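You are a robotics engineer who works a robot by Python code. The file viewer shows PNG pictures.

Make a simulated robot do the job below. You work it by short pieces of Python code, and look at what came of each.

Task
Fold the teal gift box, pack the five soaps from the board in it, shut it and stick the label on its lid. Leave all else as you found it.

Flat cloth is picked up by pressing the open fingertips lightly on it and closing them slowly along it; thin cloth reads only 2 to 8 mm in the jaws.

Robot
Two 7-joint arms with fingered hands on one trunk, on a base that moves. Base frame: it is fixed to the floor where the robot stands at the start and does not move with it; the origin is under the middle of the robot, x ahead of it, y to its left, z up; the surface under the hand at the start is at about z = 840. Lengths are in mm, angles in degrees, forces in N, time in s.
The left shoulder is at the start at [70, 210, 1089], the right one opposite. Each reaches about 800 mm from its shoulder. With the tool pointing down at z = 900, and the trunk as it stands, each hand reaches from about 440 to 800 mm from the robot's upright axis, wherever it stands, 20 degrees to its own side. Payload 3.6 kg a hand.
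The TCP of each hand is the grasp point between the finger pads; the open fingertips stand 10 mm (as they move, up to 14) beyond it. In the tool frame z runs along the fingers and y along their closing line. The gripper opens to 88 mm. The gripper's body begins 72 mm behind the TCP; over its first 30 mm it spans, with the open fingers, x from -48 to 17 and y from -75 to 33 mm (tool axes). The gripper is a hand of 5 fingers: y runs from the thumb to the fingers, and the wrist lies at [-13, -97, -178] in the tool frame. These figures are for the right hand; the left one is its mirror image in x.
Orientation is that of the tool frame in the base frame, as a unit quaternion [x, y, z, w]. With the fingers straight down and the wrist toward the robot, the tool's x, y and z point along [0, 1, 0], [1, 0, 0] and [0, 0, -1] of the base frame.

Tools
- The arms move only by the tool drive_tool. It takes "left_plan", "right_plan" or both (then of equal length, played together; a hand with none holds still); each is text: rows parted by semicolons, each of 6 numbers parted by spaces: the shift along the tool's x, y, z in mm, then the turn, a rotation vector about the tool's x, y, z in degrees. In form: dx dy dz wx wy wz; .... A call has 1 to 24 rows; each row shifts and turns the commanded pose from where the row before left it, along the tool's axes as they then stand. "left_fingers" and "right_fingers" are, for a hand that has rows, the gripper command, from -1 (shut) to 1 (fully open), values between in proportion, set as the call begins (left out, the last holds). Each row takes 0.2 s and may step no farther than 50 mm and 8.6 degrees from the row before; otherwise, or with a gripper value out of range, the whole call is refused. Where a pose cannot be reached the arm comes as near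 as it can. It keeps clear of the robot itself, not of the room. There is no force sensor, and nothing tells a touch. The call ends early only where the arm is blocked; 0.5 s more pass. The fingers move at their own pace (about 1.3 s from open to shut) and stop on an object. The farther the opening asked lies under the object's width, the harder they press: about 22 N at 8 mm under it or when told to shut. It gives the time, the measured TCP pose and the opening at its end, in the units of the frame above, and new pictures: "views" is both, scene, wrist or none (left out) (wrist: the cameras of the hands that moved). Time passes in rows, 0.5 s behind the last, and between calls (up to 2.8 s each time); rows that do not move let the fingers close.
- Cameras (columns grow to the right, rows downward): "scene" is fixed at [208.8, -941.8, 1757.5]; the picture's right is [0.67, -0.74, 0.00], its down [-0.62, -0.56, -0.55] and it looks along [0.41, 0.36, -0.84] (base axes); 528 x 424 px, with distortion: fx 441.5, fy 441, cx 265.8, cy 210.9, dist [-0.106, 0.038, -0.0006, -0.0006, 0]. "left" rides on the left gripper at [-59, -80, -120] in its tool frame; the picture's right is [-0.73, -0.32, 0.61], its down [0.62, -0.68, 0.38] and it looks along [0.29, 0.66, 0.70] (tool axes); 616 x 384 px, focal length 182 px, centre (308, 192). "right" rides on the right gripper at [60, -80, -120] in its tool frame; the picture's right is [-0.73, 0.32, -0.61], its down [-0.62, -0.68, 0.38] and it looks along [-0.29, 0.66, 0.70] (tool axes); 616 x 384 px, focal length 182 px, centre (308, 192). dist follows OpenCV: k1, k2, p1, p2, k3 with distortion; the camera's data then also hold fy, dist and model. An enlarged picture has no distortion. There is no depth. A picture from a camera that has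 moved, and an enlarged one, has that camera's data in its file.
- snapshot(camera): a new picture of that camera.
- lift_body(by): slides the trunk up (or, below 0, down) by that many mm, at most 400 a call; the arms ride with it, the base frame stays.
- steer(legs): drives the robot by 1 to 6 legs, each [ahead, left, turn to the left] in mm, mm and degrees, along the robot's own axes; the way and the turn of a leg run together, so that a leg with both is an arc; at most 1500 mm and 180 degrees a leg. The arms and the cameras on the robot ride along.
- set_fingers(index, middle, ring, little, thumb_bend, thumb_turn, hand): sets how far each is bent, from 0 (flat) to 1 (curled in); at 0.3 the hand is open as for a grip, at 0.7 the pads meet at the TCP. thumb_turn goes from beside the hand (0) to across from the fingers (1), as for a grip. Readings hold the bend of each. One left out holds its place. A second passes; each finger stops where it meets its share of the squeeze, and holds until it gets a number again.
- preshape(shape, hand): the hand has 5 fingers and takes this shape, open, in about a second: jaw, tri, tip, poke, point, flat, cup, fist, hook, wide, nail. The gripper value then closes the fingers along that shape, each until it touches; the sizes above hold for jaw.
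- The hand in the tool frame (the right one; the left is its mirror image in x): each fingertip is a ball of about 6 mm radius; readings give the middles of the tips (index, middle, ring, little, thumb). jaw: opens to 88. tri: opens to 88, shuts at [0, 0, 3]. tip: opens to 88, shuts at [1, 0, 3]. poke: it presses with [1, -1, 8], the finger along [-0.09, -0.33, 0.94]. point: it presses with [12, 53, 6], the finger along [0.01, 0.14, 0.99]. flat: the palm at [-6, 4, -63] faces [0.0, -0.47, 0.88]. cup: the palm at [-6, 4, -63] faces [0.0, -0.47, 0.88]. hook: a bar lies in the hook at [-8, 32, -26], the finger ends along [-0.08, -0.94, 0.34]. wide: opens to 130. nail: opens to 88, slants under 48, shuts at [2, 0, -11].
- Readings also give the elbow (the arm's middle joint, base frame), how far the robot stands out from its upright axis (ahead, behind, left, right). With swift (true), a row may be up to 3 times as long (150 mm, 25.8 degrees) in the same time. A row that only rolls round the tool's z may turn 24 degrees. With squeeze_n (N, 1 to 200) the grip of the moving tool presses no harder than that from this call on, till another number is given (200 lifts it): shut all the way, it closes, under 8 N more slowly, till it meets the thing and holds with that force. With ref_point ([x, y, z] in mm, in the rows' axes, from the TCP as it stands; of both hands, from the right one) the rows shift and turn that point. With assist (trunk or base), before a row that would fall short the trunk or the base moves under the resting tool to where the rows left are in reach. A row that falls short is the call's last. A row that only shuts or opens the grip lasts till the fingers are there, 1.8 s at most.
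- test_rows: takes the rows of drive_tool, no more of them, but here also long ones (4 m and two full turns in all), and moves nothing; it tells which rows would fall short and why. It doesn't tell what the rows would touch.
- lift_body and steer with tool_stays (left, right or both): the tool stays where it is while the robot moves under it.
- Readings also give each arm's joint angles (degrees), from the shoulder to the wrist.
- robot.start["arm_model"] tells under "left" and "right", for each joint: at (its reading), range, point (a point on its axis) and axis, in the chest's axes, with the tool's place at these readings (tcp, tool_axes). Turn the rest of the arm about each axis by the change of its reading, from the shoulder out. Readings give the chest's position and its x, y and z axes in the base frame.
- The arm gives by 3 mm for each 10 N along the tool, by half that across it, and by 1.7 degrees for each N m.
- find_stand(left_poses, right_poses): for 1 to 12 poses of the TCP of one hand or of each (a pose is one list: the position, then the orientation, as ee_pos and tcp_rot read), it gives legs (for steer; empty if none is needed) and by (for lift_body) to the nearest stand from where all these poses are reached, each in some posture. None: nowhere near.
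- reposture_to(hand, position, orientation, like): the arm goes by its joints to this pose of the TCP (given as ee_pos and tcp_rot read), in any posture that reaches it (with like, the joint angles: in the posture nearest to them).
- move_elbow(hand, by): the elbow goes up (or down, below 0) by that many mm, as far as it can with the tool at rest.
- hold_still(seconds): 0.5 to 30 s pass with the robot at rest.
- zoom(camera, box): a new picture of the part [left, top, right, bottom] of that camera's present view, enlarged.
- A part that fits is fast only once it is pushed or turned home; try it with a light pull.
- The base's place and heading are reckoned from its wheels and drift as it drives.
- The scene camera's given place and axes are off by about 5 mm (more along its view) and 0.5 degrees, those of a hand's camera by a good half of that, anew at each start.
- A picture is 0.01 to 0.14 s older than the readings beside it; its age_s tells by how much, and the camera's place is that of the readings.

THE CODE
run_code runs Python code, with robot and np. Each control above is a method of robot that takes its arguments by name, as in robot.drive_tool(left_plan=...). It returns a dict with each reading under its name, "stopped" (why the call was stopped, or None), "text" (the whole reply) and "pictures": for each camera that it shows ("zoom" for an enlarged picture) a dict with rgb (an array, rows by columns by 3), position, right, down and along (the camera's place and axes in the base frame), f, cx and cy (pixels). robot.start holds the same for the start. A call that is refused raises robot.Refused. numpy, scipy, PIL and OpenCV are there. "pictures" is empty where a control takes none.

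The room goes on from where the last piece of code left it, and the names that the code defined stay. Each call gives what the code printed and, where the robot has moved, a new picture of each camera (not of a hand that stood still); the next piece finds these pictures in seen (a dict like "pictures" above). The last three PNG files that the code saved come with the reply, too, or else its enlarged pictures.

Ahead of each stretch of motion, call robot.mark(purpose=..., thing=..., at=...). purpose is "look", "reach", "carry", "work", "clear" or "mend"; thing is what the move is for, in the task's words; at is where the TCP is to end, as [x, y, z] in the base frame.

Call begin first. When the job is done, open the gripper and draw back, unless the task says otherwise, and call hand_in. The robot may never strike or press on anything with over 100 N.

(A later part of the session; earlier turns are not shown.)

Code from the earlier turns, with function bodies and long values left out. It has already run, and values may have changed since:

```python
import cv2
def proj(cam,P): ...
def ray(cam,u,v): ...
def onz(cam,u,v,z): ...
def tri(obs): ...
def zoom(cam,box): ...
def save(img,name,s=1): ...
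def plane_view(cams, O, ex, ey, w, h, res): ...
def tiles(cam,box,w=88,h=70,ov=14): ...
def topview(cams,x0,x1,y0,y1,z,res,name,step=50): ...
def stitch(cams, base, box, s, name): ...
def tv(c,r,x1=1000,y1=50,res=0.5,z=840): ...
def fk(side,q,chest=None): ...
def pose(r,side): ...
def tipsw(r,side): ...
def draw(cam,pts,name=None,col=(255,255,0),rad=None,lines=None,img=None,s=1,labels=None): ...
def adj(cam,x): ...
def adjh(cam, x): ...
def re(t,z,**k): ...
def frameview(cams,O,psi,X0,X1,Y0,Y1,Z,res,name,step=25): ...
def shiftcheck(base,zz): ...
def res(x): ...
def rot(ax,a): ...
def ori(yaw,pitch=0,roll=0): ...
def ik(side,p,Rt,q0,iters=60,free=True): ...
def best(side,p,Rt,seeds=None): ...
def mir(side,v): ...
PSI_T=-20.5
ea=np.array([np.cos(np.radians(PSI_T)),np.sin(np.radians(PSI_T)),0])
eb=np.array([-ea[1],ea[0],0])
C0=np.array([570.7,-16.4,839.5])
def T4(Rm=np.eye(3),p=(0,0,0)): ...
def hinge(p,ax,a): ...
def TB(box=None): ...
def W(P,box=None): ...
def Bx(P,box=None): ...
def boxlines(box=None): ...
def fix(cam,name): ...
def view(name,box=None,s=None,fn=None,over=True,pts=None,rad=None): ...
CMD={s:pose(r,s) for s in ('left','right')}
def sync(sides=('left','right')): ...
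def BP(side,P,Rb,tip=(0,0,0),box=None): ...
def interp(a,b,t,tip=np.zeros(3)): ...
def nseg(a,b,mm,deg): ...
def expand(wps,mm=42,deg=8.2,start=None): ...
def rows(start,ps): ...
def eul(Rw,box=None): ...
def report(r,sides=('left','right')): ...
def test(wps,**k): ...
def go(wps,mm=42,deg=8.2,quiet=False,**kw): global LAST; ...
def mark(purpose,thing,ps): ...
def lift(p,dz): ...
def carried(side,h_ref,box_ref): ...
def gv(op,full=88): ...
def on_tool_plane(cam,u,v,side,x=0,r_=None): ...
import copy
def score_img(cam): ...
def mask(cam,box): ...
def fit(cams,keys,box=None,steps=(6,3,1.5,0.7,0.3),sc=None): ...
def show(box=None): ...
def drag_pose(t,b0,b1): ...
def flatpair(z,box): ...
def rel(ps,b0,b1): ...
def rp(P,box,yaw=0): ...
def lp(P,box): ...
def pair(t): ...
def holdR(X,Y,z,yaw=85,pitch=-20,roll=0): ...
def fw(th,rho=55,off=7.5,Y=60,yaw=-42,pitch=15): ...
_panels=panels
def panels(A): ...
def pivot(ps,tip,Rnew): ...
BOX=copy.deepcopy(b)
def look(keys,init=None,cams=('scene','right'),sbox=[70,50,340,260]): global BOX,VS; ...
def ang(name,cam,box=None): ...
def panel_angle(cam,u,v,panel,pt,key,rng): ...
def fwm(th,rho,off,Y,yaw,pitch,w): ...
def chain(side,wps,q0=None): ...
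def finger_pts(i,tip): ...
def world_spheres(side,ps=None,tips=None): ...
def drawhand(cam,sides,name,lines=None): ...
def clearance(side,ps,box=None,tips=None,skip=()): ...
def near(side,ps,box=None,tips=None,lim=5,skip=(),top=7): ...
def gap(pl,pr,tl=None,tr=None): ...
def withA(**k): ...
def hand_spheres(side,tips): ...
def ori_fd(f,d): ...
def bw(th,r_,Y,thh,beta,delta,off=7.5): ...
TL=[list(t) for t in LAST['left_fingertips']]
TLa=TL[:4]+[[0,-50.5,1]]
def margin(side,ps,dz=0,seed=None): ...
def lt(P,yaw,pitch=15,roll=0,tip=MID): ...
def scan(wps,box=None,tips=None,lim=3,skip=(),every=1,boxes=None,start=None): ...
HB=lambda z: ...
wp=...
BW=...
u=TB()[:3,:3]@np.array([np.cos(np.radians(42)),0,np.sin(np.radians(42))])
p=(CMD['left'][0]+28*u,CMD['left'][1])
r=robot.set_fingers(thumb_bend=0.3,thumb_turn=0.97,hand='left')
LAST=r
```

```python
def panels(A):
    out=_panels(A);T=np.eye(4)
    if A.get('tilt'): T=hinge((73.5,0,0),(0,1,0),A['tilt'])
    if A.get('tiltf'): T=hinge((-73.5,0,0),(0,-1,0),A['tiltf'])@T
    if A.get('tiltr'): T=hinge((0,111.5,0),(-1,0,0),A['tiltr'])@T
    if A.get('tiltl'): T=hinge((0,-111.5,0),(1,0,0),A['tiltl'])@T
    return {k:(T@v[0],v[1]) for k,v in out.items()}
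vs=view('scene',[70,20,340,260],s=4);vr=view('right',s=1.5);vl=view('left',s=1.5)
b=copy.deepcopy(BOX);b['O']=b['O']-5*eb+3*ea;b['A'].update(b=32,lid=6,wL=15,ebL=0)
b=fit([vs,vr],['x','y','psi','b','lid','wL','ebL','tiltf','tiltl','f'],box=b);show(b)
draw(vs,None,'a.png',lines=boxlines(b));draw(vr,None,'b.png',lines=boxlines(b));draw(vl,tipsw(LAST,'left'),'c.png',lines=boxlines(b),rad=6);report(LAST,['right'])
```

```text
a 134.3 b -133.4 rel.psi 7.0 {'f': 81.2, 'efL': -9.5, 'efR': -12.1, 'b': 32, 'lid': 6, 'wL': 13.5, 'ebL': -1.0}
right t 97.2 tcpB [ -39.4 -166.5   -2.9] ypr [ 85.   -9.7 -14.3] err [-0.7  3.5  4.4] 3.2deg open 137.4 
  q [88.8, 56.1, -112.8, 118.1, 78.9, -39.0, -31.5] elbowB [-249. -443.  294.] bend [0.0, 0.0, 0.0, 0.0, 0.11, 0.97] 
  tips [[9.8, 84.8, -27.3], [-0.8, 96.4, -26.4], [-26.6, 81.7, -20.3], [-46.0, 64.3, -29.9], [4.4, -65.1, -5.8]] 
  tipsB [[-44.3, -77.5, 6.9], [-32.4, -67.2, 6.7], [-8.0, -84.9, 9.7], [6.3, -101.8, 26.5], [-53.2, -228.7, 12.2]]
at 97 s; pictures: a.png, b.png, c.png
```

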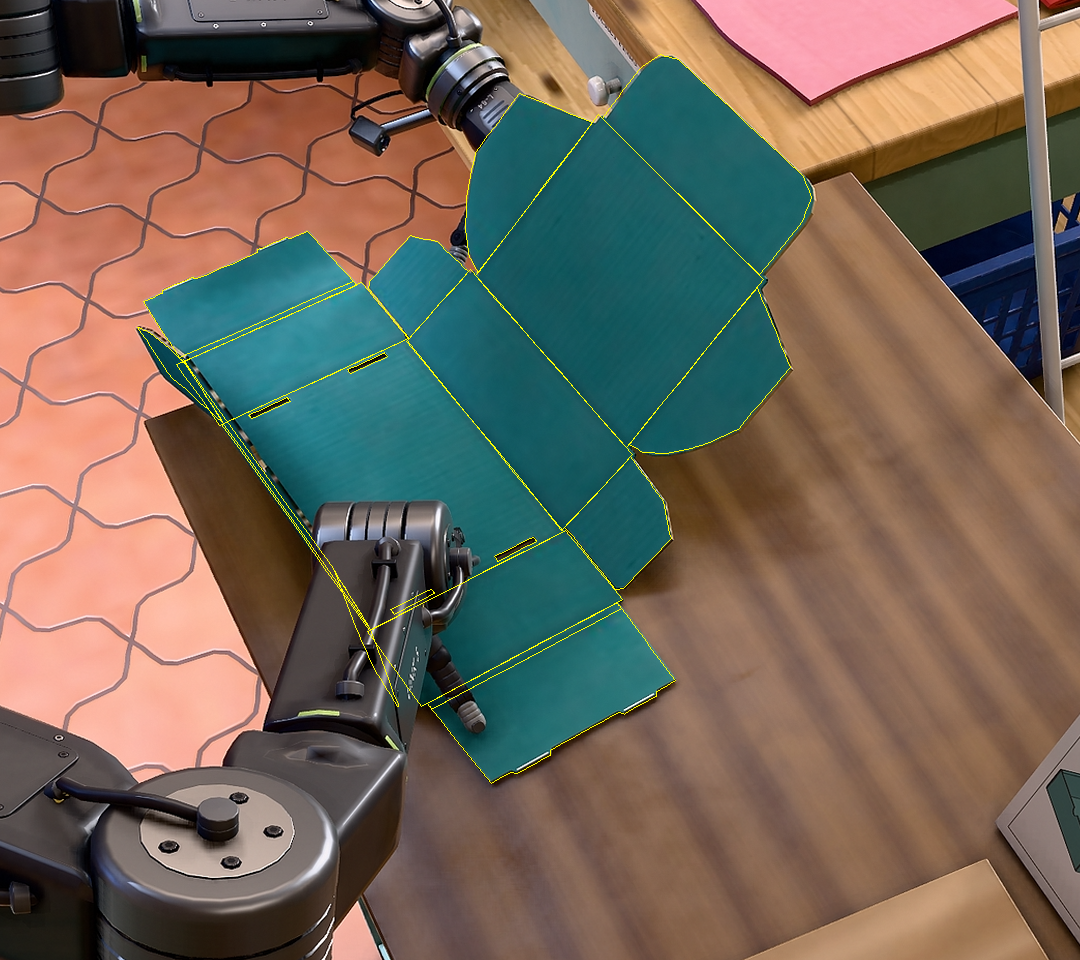

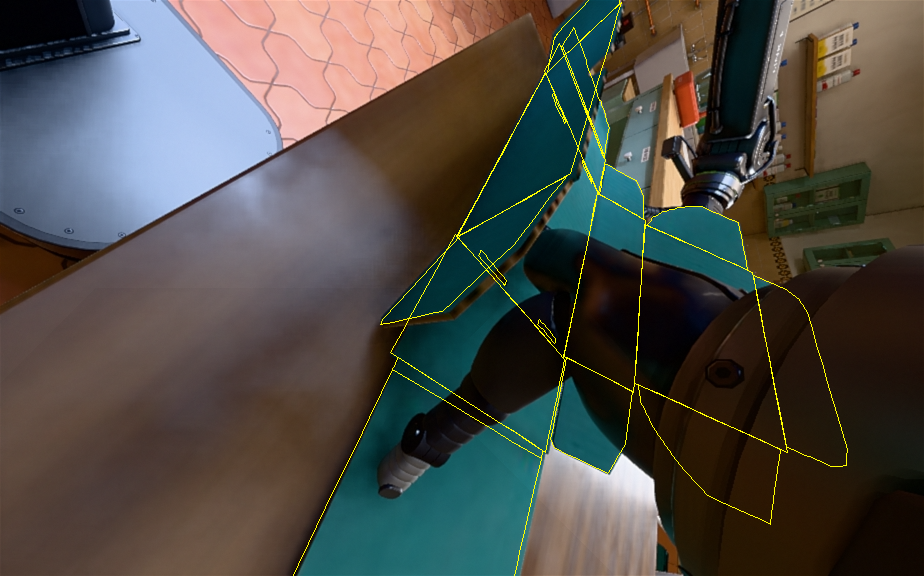

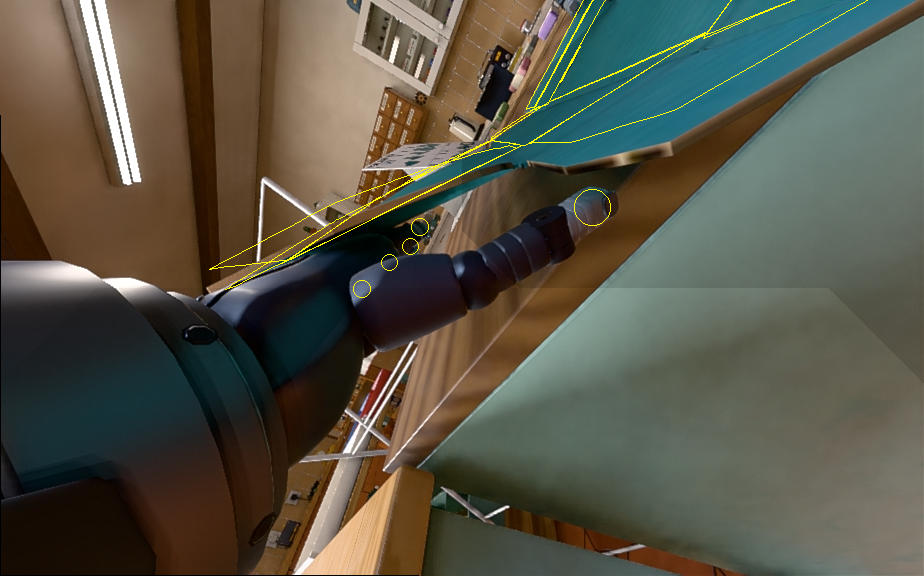

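```python
BOX=b;report(LAST,['left'])
BW=[(45,135,70,38,-6,0),(60,115,55,55,2,5),(75,100,45,72,10,8),(92,95,40,88,18,10)]
for a in BW: print(a,near('left',bw(*a),withA(b=a[0],lid=4,wL=5),TLa,lim=4))
wp=[dict(left=CMD['left'],n=3)]+[dict(left=bw(*a),mm=20) for a in BW]
test(wp)
mark('work','lid and back wall of the teal gift box',wp[-1]['left'])
r=go(wp);report(r,['right'])
SB=[40,0,300,250]
look(['x','y','psi','b','lid','wL','tiltf'],dict(b=85,lid=8,wL=5),cams=('scene','right'),sbox=SB)
```

```text
left t 97.2 tcpB [228.3 120.6  16.5] ypr [-86.1  27.4  19.6] err [-2.  -1.   2.8] 0.3deg open 108.9 
  q [64.5, 27.3, -67.0, 37.0, -43.0, 60.8, 68.1] elbowB [-94. 329. 194.] bend [0.0, 0.02, 0.0, 0.0, 0.34, 0.21] 
  tips [[-8.9, 82.5, -21.8], [8.8, 86.4, -13.3], [27.1, 81.7, -19.1], [46.5, 64.2, -30.5], [-81.4, -16.4, -40.1]] 
  tipsB [[205.1, 55.6, 67.5], [224.2, 49.5, 68.0], [239.9, 57.4, 76.9], [256.0, 79.4, 85.4], [140.1, 147.6, 15.7]]
(45, 135, 70, 38, -6, 0) palm/wL -5, index1/wL -0, index2/wL -0, index2/lid -0, indextip/lid 0, middle1/wL 1, middle2/wL 1
(60, 115, 55, 55, 2, 5) palm/wL -0, indextip/lid 1, index2/lid 2, middle2/lid 3, middletip/lid 3, middle1/lid 3, index1/lid 3
(75, 100, 45, 72, 10, 8) indextip/lid 1, middletip/lid 2, middle2/lid 3, index2/lid 3, palm/wL 4
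(92, 95, 40, 88, 18, 10) indextip/lid 0, middletip/lid 2, middle2/lid 3, indextip/b 3, index2/lid 4
left 15 rows: every row is in reach
left fingertips at the last pose, as now bent (base frame): [[736.0, -154.0, 921.0], [737.0, -168.0, 936.0], [737.0, -166.0, 955.0], [743.0, -153.0, 980.0], [806.0, -61.0, 877.0]]
left t 100.9 tcpB [146.3 100.8 102. ] ypr [-174.3  -45.8   72. ] err [ 0.2  1.3 -0.7] 0.3deg open 110.3 
  q [47.9, 50.3, -54.8, 92.8, -56.6, 39.0, 23.3] elbowB [-172.  445.  178.] bend [0.0, 0.02, 0.0, 0.0, 0.34, 0.22] 
  tips [[-8.5, 81.3, -20.7], [8.8, 86.4, -13.3], [27.1, 81.7, -19.1], [46.5, 64.2, -30.5], [-79.6, -20.0, -36.5]] 
  tipsB [[79.0, 54.8, 80.4], [82.1, 41.3, 94.1], [81.1, 42.6, 113.8], [83.8, 56.4, 138.6], [128.0, 161.7, 38.6]]
right t 100.9 tcpB [ -39.2 -158.8   -2.4] ypr [ 85.3 -10.  -14.2] err [-0.4  2.8  4.9] 3.0deg open 137.4 
  q [88.8, 55.9, -112.9, 117.9, 79.1, -39.1, -31.8] elbowB [-251. -433.  297.] bend [0.0, 0.0, 0.0, 0.0, 0.11, 0.97] 
  tips [[10.3, 84.9, -28.7], [-0.5, 96.0, -27.2], [-26.6, 81.7, -20.3], [-46.0, 64.3, -29.9], [4.4, -65.1, -5.8]] 
  tipsB [[-45.2, -69.4, 8.2], [-33.1, -59.7, 7.5], [-8.0, -77.1, 9.7], [6.4, -93.8, 26.6], [-52.8, -221.0, 13.0]]
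a 128.5 b -130.3 rel.psi 9.7 {'f': 81.2, 'efL': -9.5, 'efR': -12.1, 'b': 85, 'lid': 9.2, 'wL': 16.1, 'ebL': -1.0}
at 101 s; pictures: scene, left, a.png, b.png
```

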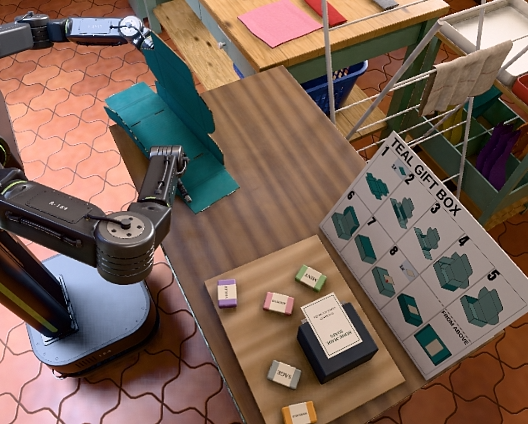

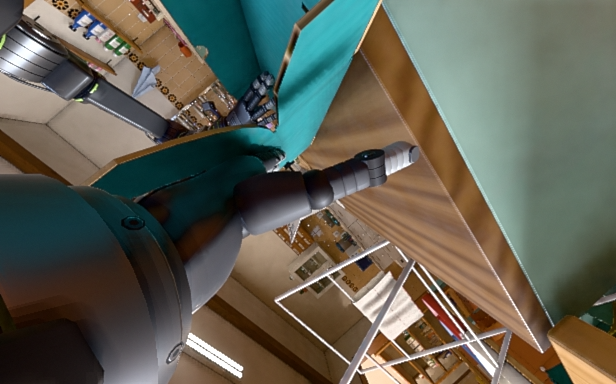

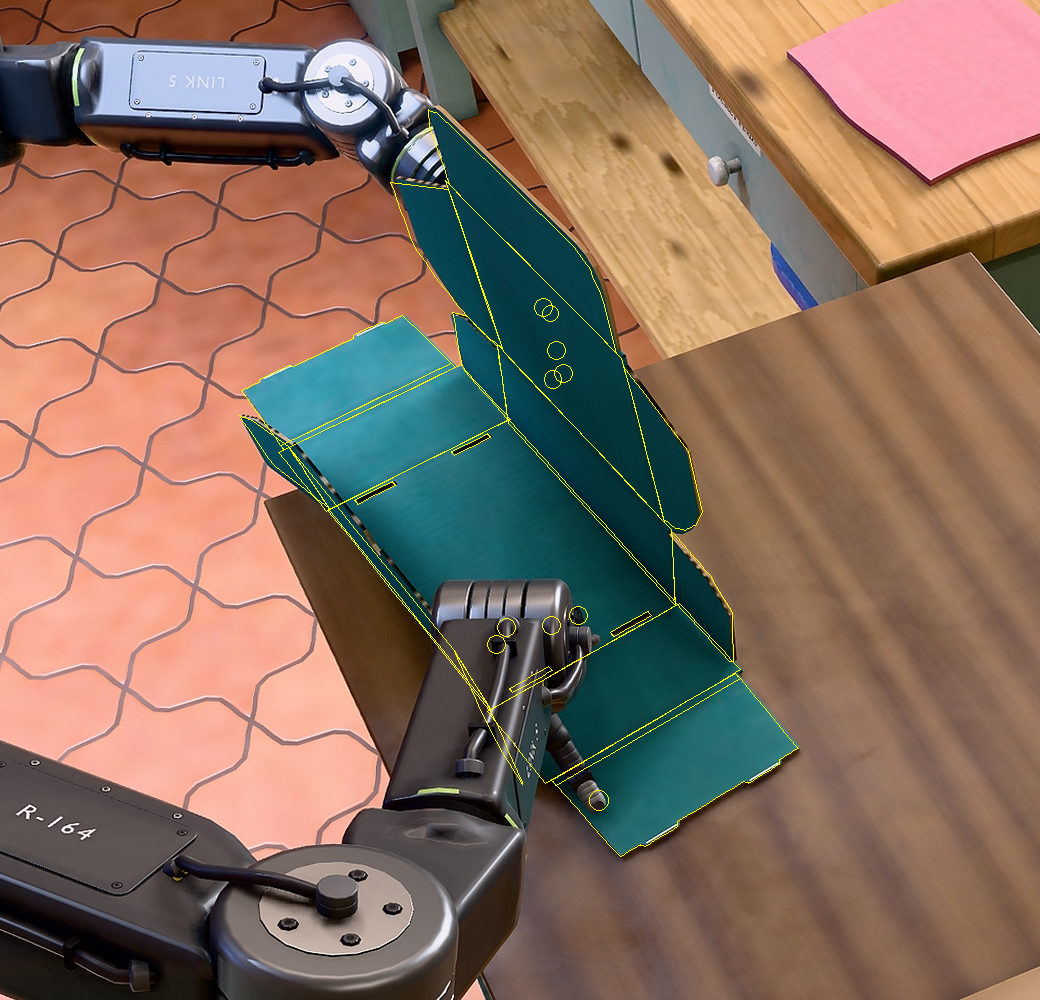

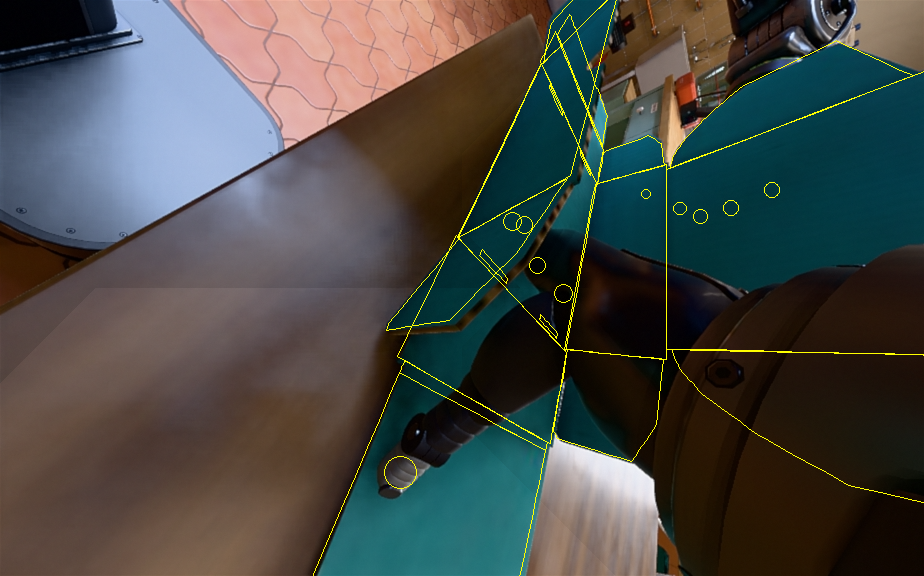

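```python
report(LAST)
for t in (115,122,128,134,140): print(t,near('right',pose(LAST,'right'),withA(b=t,lid=0,wL=5),lim=6,skip=('base','oR','iR')))
BW=[(100,86,30,90,24,12,9),(111,80,20,93,28,14,10),(122,78,12,97,30,14,11),(132,78,10,102,32,12,12),(140,78,10,106,32,10,13)]
for a in BW:
    p=bw(*a);print(a,near('left',p,withA(b=a[0],lid=2,wL=8),lim=4),gap(p,CMD['right']),Bx(p[0]+p[1]@np.array(LAST['left_fingertips'][0])).round())
test([dict(left=bw(*a),mm=20) for a in BW])
```

```text
left t 100.9 tcpB [156.2  89.6 102. ] ypr [-177.   -45.8   72. ] err [ 0.3  1.3 -0.7] 0.3deg open 110.3 
  q [47.9, 50.3, -54.8, 92.8, -56.6, 39.0, 23.3] elbowB [-145.  448.  178.] bend [0.0, 0.02, 0.0, 0.0, 0.34, 0.22] 
  tips [[-8.5, 81.3, -20.7], [8.8, 86.4, -13.3], [27.1, 81.7, -19.1], [46.5, 64.2, -30.5], [-79.6, -20.0, -36.5]] 
  tipsB [[86.8, 46.9, 80.4], [89.2, 33.3, 94.1], [88.3, 34.6, 113.8], [91.6, 48.3, 138.6], [140.7, 151.4, 38.6]]
right t 100.9 tcpB [ -41.5 -160.8   -2.4] ypr [ 82.6 -10.  -14.2] err [-0.2  2.8  4.9] 3.0deg open 137.4 
  q [88.8, 55.9, -112.9, 117.9, 79.1, -39.1, -31.8] elbowB [-266. -425.  297.] bend [0.0, 0.0, 0.0, 0.0, 0.11, 0.97] 
  tips [[10.3, 84.9, -28.7], [-0.5, 96.0, -27.2], [-26.6, 81.7, -20.3], [-46.0, 64.3, -29.9], [4.4, -65.1, -5.8]] 
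  tipsB [[-43.2, -71.3, 8.2], [-30.6, -62.1, 7.5], [-6.5, -80.7, 9.7], [7.1, -98.1, 26.6], [-58.0, -222.3, 13.0]]
115 middletip/table 1, indextip/table 2, ringtip/table 3
122 middletip/table 1, indextip/table 2, ringtip/table 3
128 middletip/table 1, indextip/table 2, ringtip/table 3, flange/wR 5
134 flange/wR -4, palm/wR -3, middletip/table 1, indextip/table 2, ringtip/table 3
140 palm/wR -14, flange/wR -3, little1/wR -0, middletip/table 1, indextip/table 2, ringtip/table 3
(100, 86, 30, 90, 24, 12, 9) indextip/lid 0, indextip/b 1 (147, 'middletip', 'littletip') [69. 45. 74.]
(111, 80, 20, 93, 28, 14, 10) indextip/b -0, indextip/lid 1 (130, 'middletip', 'littletip') [57. 36. 67.]
(122, 78, 12, 97, 30, 14, 11) indextip/b -0, indextip/lid 1 (117, 'middletip', 'ringtip') [45. 28. 61.]
(132, 78, 10, 102, 32, 12, 12) indextip/b -0, indextip/lid 0 (107, 'middletip', 'middletip') [34. 27. 56.]
(140, 78, 10, 106, 32, 10, 13) indextip/b -1, indextip/lid 0 (100, 'middletip', 'middletip') [26. 27. 51.]
left 5 rows: every row is in reach
left fingertips at the last pose, as now bent (base frame): [[675.0, -163.0, 891.0], [671.0, -178.0, 901.0], [664.0, -180.0, 920.0], [661.0, -171.0, 946.0], [748.0, -60.0, 892.0]]
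at 101 s; pictures: scene
```

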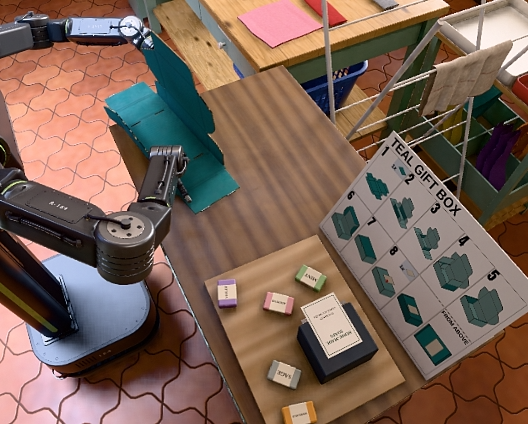

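```python
mark('work','back wall of the teal gift box',bw(*BW[3]))
r=go([dict(left=bw(*a),mm=20) for a in BW[:4]]);report(r,['right'])
look(['x','y','psi','b','lid','wL','wR','ebL','ebR','tiltf'],dict(b=125,lid=3,wL=8),cams=('scene','left'),sbox=SB)
```

```text
left t 102.4 tcpB [ 91.9  65.3 103. ] ypr [161.4 -71.9  56.6] err [-2.2  2.   0.2] 0.6deg open 108.4 
  q [56.5, 57.6, -71.8, 116.1, -103.5, 25.2, 61.7] elbowB [-147.  472.  216.] bend [0.01, 0.01, 0.0, 0.0, 0.34, 0.22] 
  tips [[-9.1, 79.4, -17.9], [9.0, 87.5, -15.6], [27.1, 81.7, -19.1], [46.5, 64.2, -30.5], [-79.6, -20.0, -36.5]] 
  tipsB [[35.4, 28.0, 56.9], [29.7, 12.0, 67.3], [26.8, 8.3, 86.1], [23.6, 15.8, 113.4], [86.9, 140.0, 53.3]]
right t 102.4 tcpB [ -41.5 -160.8   -2.4] ypr [ 82.6 -10.  -14.2] err [-0.2  2.8  4.9] 3.0deg open 137.4 
  q [88.8, 55.9, -112.9, 117.9, 79.1, -39.0, -31.8] elbowB [-265. -426.  295.] bend [0.0, 0.0, 0.0, 0.0, 0.11, 0.97] 
  tips [[10.3, 84.9, -28.7], [-0.5, 96.0, -27.2], [-26.6, 81.7, -20.3], [-46.0, 64.3, -29.9], [4.4, -65.1, -5.8]] 
  tipsB [[-43.2, -71.3, 8.2], [-30.6, -62.1, 7.5], [-6.5, -80.7, 9.7], [7.1, -98.1, 26.6], [-58.0, -222.3, 13.0]]
a 129.5 b -114.2 rel.psi 9.1 {'f': 81.2, 'efL': -9.5, 'efR': -12.1, 'b': 125, 'lid': -10.5, 'wL': 26.4, 'ebL': -5.6, 'wR': -18.3, 'ebR': -3.3, 'tiltf': -1.0}
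at 102 s; pictures: scene, left, a.png, b.png
```

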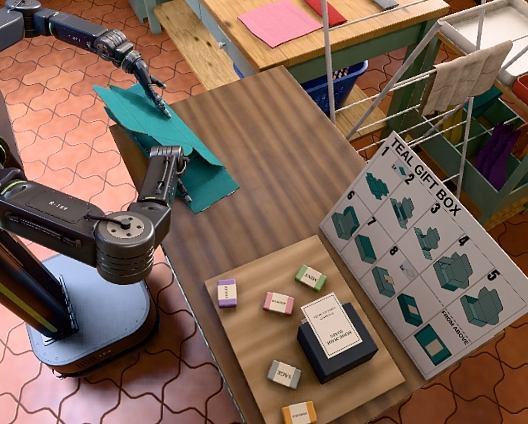

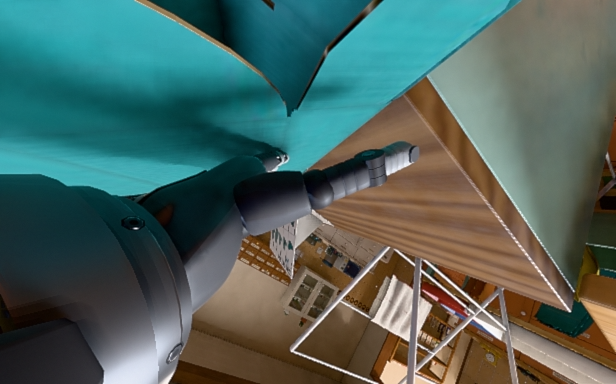

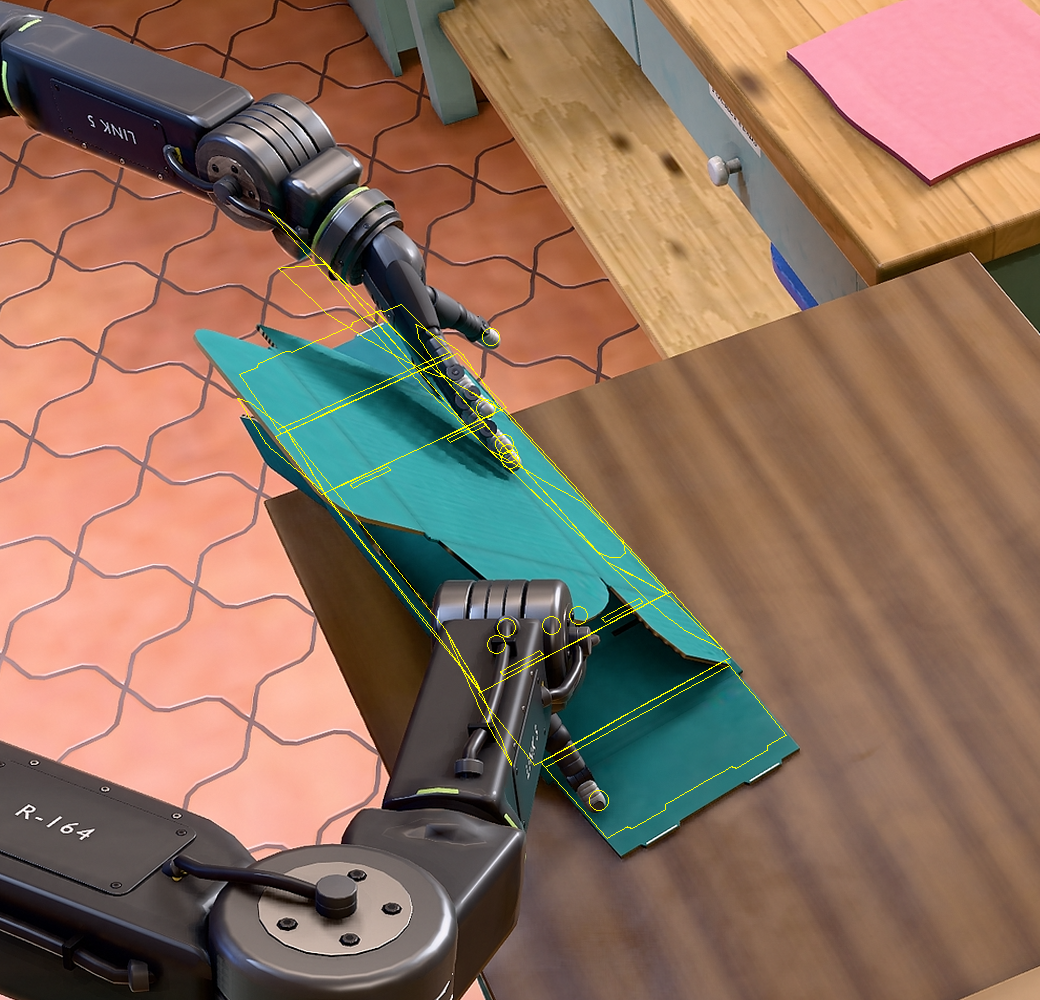

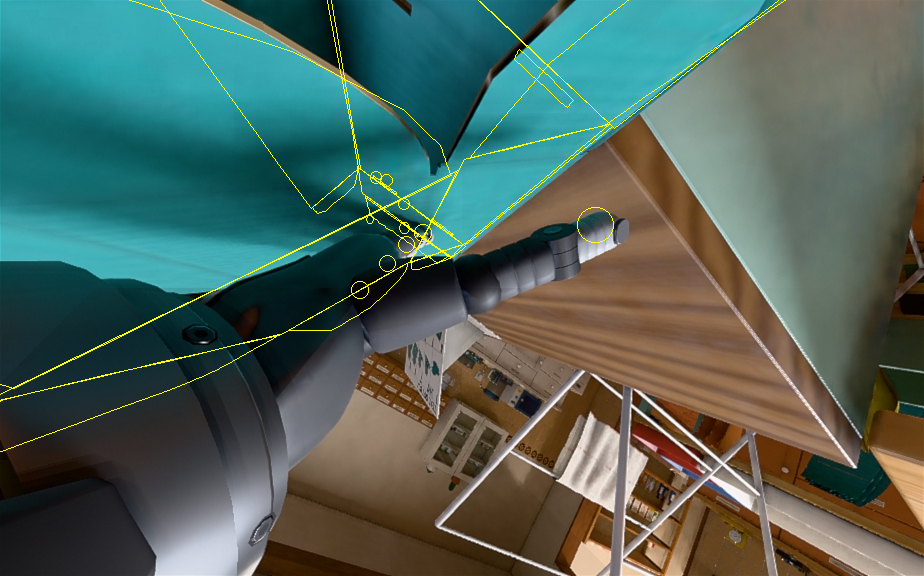

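```python
def score_img(cam):
    im=cv2.GaussianBlur(cam['rgb'],(0,0),0.8).astype(np.float32)+1;r_,g_,b_=im[...,0],im[...,1],im[...,2]
    teal=(g_>1.4*r_+3)&(b_>1.25*r_+2)&(b_<1.35*g_)&(g_>22)
    bg=(r_>1.08*g_)&(r_>45)
    return teal.astype(np.float32)-bg.astype(np.float32)
BOX=dict(O=C0+128.5*ea-130.3*eb+[0,0,0.3],psi=PSI_T+9.7,A=dict(f=81,efL=-10,efR=-12,b=130,lid=3,wL=8))
BOX=fit([VS[0]],['b','lid','wL','wR','ebL','ebR']);BOX=fit([VS[0]],['x','y','psi','b','lid','wL','wR','ebL','ebR'],steps=(1.5,0.7,0.3));show()
draw(VS[0],None,'a.png',lines=boxlines());draw(VS[1],None,'b.png',lines=boxlines());vr=view('right',s=1.5,fn='c.png')
```

```text
a 129.2 b -130.2 rel.psi 10.0 {'f': 81, 'efL': -10, 'efR': -12, 'b': 129.4, 'lid': 4.8, 'wL': 13.4, 'ebR': -2.4}
at 102 s; pictures: a.png, b.png, c.png
```

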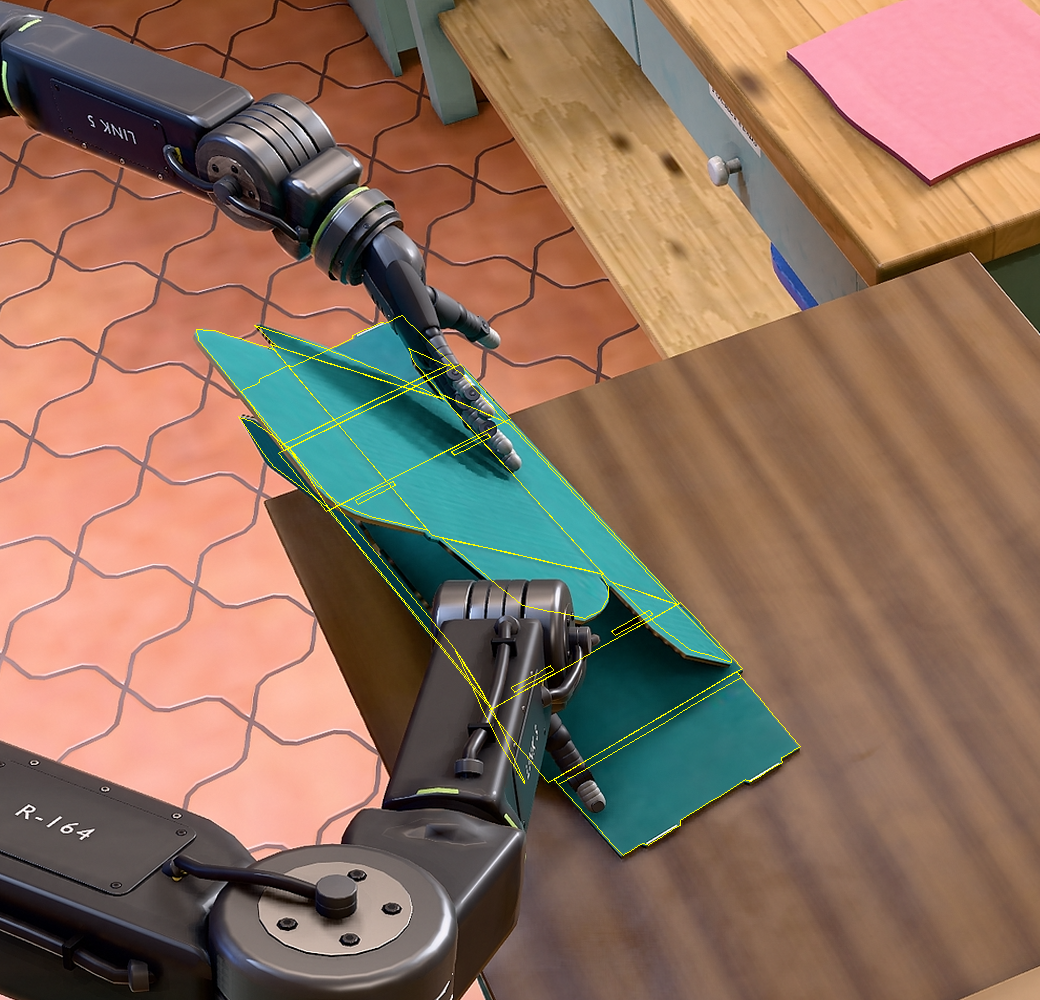

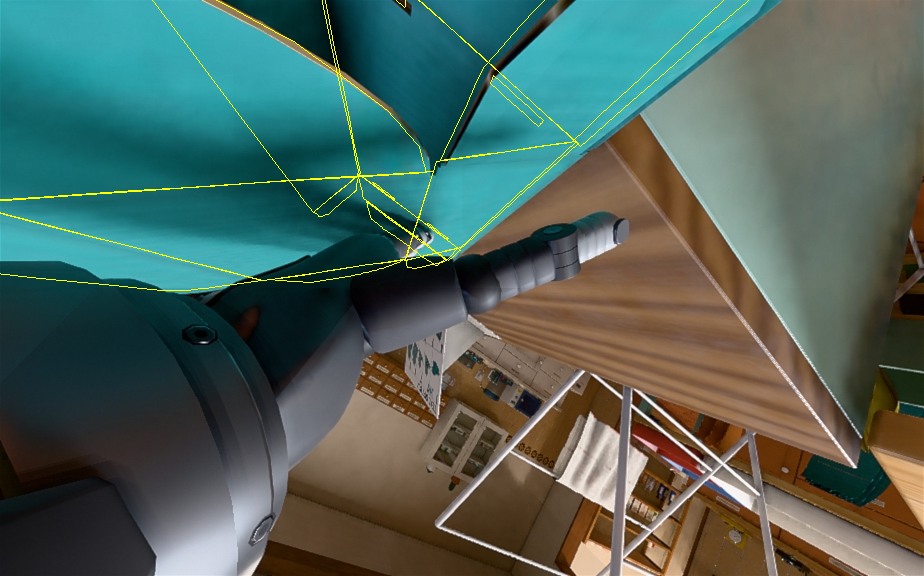

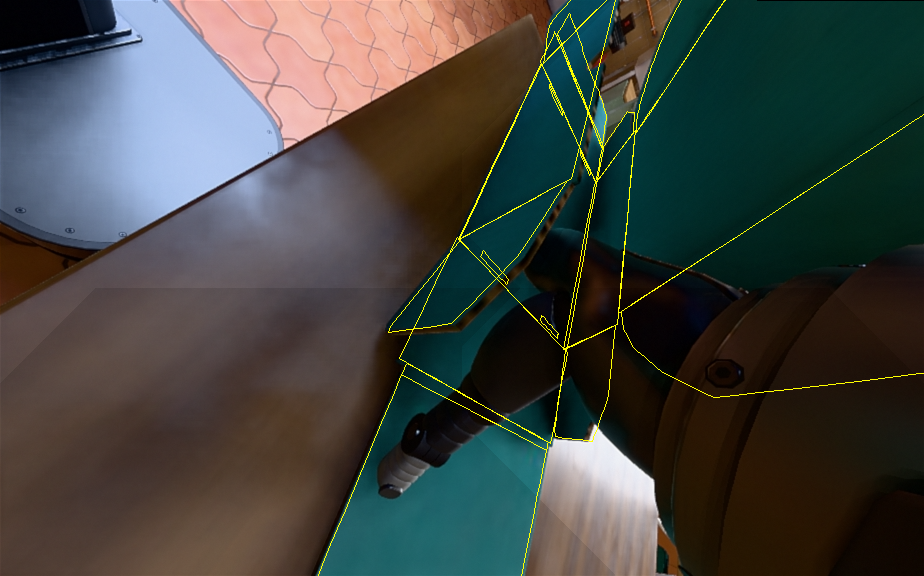

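```python
BW2=[(139,76,10,106,32,10,12),(146,74,10,110,32,9,12)]
for a in BW2:
    p=bw(*a);print(a,near('left',p,withA(b=a[0]-3,lid=0,wL=10),lim=4),Bx(p[0]+p[1]@np.array(LAST['left_fingertips'][0])).round())
r=go([dict(left=bw(*a),mm=10) for a in BW2]);report(r,['right'])
look(['b','lid','wL','wR','ebL','ebR'],dict(b=140,lid=2,wR=-10,ebL=-15,ebR=-15),cams=('scene',),sbox=SB)
vl=view('left',s=1.5,fn='b.png')
```

```text
(139, 76, 10, 106, 32, 10, 12) indextip/b -2, middletip/lid 1, indextip/lid 1, middletip/b 2, index2/b 3, index2/lid 3, middle2/lid 4 [32. 27. 50.]
(146, 74, 10, 110, 32, 9, 12) indextip/b -3, middletip/lid 1, middletip/b 1, indextip/lid 2, index2/b 3, index2/lid 3, middle2/lid 4 [27. 27. 43.]
left t 103.7 tcpB [ 74.3  68.2 101.6] ypr [150.9 -87.7  53.6] err [0.8 1.9 4.2] 0.9deg open 108.4 
  q [44.7, 58.5, -64.8, 122.7, -132.3, 22.5, 77.3] elbowB [-170.  480.  188.] bend [0.06, 0.03, 0.0, 0.0, 0.34, 0.22] 
  tips [[-5.5, 76.1, -15.0], [9.6, 86.4, -11.3], [27.1, 81.7, -19.1], [46.5, 64.2, -30.5], [-79.6, -20.0, -36.5]] 
  tipsB [[30.6, 26.7, 52.5], [25.0, 9.9, 58.4], [15.3, 8.1, 75.5], [7.4, 15.8, 101.8], [74.4, 141.9, 50.2]]
right t 103.7 tcpB [ -42.9 -160.6   -2.5] ypr [ 82.2 -10.  -14.5] err [-0.2  2.9  4.8] 3.0deg open 137.4 
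  q [88.7, 55.9, -112.9, 117.8, 79.1, -38.9, -32.0] elbowB [-268. -425.  295.] bend [0.0, 0.0, 0.0, 0.0, 0.11, 0.97] 
  tips [[10.3, 84.9, -28.7], [-0.5, 96.0, -27.2], [-26.6, 81.7, -20.3], [-46.0, 64.3, -29.9], [4.4, -65.1, -5.8]] 
  tipsB [[-44.2, -71.0, 8.1], [-31.5, -61.9, 7.5], [-7.5, -80.6, 9.8], [6.0, -98.1, 26.7], [-59.9, -221.9, 12.8]]
a 129.2 b -130.2 rel.psi 10.0 {'f': 81, 'efL': -10, 'efR': -12, 'b': 131.0, 'lid': 5.9, 'wL': 15.1, 'ebR': -7.7, 'wR': -10, 'ebL': -9.8}
at 104 s; pictures: scene, left, a.png, b.png
```

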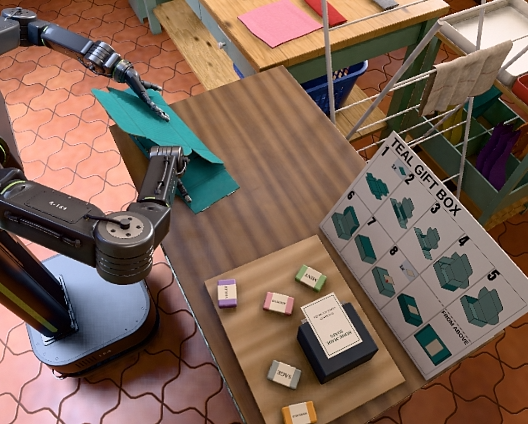

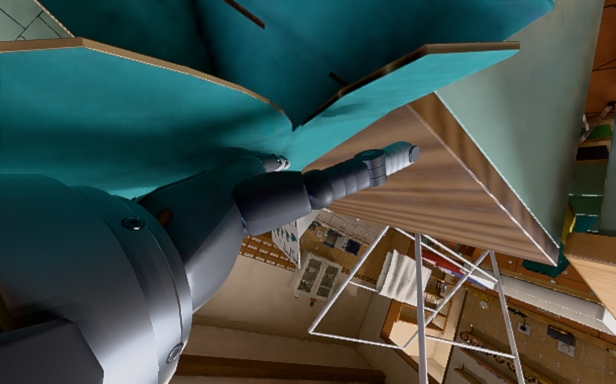

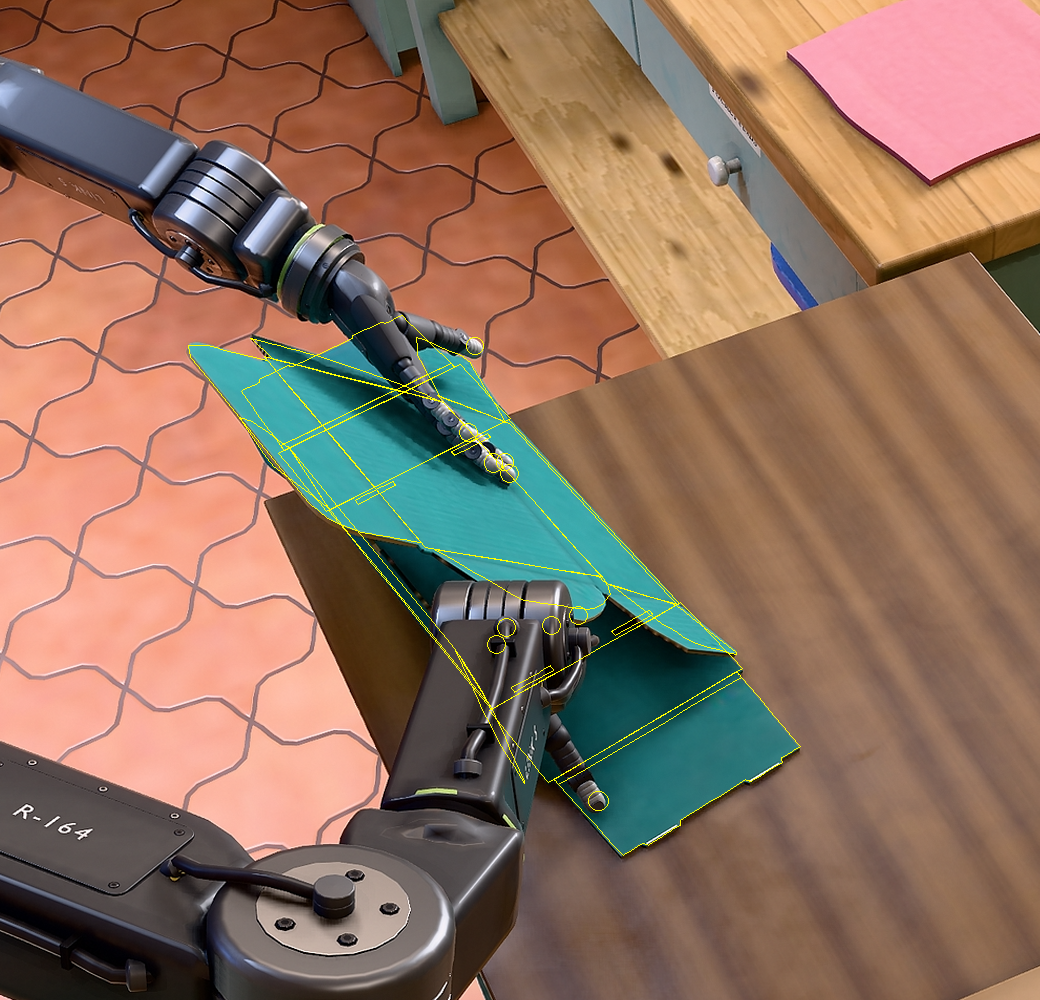

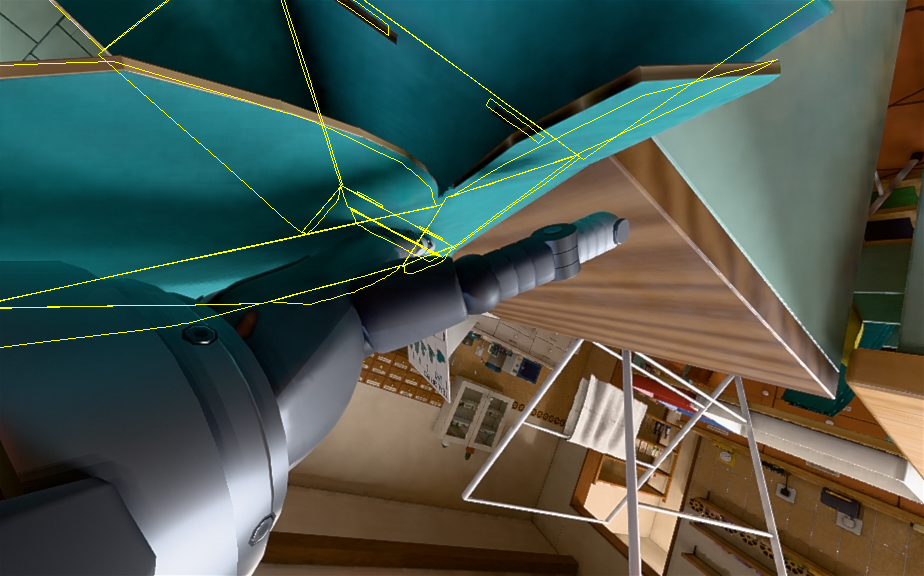

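```python
r=robot.hold_still(seconds=12);LAST=r;report(r,['left'])
look(['b','lid','wL','wR','ebL','ebR'],dict(b=137,lid=2,wR=-10,ebL=-15,ebR=-15),cams=('scene','left'),sbox=SB)
```

```text
left t 115.7 tcpB [ 74.4  67.8 101.2] ypr [150.9 -87.7  53.6] err [0.9 1.5 3.8] 0.9deg open 108.4 
  q [44.5, 58.5, -64.7, 122.7, -132.6, 22.5, 77.5] elbowB [-170.  479.  186.] bend [0.05, 0.03, 0.0, 0.0, 0.34, 0.22] 
  tips [[-5.8, 76.4, -14.6], [9.2, 85.7, -11.8], [27.1, 81.7, -19.1], [46.5, 64.2, -30.5], [-79.6, -20.0, -36.5]] 
  tipsB [[31.0, 26.0, 51.6], [25.1, 10.5, 58.1], [15.4, 7.7, 75.1], [7.5, 15.4, 101.4], [74.5, 141.5, 49.8]]
a 129.2 b -130.2 rel.psi 10.0 {'f': 81, 'efL': -10, 'efR': -12, 'b': 128.0, 'lid': 7.2, 'wL': 22.0, 'ebR': -8.2, 'wR': -122.5, 'ebL': -12.8}
at 116 s; pictures: scene, a.png, b.png
```

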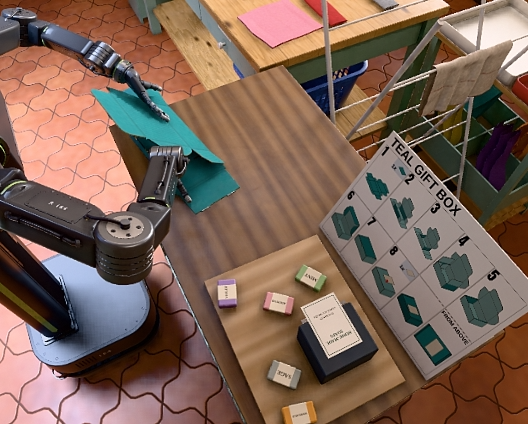

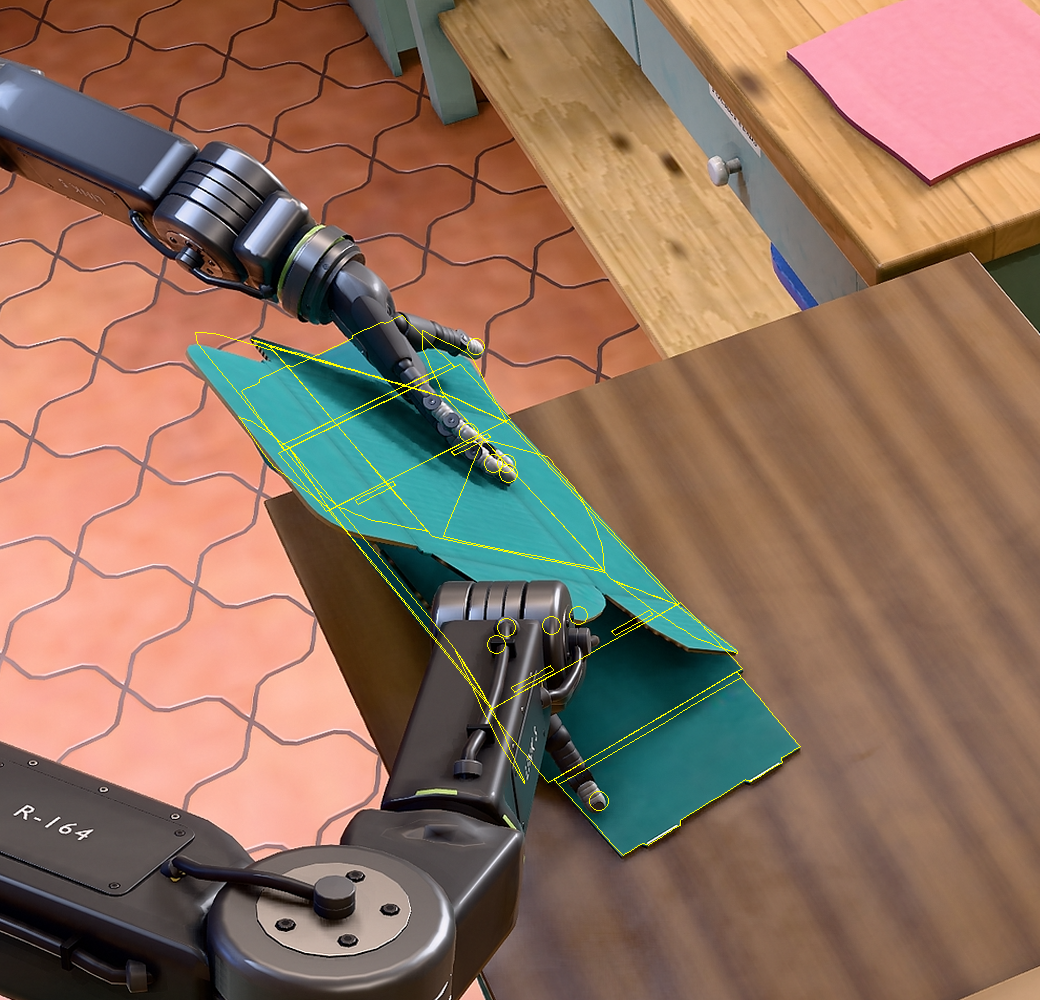

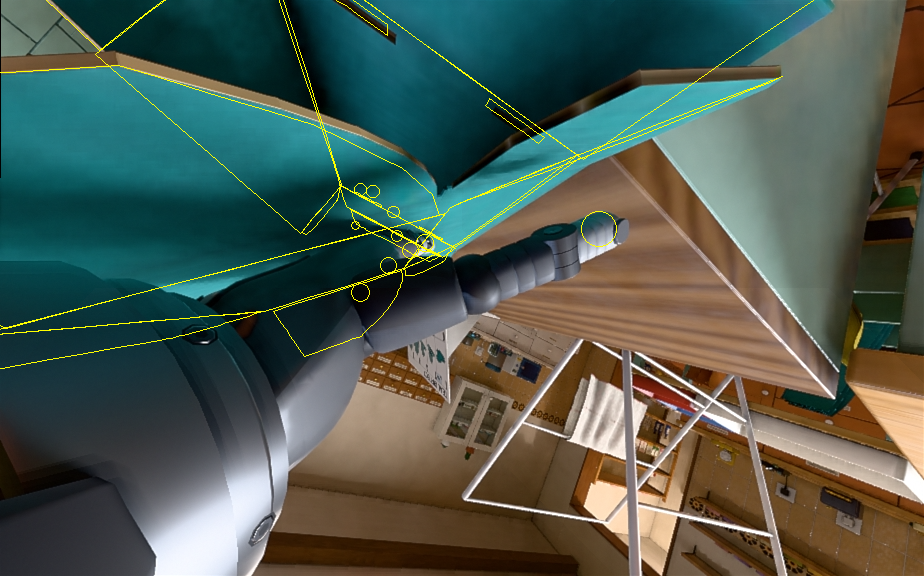

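```python
BOX['A'].update(b=134,lid=4,wL=14,wR=-5,ebL=-12,ebR=-10)
BW3=[(125,78,14,100,30,12,12),(105,84,30,92,26,12,12),(85,90,45,82,18,10,12),(66,95,55,66,10,8,14)]
mark('clear','back wall of the teal gift box',bw(*BW3[-1]))
r=go([dict(left=bw(*a),mm=22) for a in BW3])
look(['b','lid','wL','wR','ebL','ebR','f'],dict(b=75,lid=3,wR=0,ebL=-3,ebR=-3),cams=('scene','right'),sbox=SB)
vl=view('left',s=1.5,fn='c.png')
```

```text
left t 118.8 tcpB [183.8 116.7  57.5] ypr [-113.2   15.4   64.3] err [-2.2 -0.9  1.5] 0.3deg open 125.7 
  q [49.9, 47.0, -58.8, 76.8, -40.8, 45.2, 27.3] elbowB [-132.  431.  175.] bend [0.0, 0.01, 0.0, 0.0, 0.36, 0.22] 
  tips [[-9.7, 82.3, -23.5], [8.5, 87.1, -13.7], [27.1, 81.7, -19.1], [46.5, 64.2, -30.5], [-81.9, -36.5, -42.5]] 
  tipsB [[114.2, 67.0, 68.0], [125.3, 54.4, 80.9], [132.2, 58.7, 99.3], [142.5, 75.9, 119.5], [143.6, 184.5, -2.8]]
a 129.2 b -130.2 rel.psi 10.0 {'f': 83.8, 'efL': -10, 'efR': -12, 'b': 76.0, 'lid': 2.5, 'wL': 13.4, 'ebR': 1.9, 'wR': 1.7, 'ebL': -0.9}
at 119 s; pictures: scene, left, a.png, b.png, c.png
```

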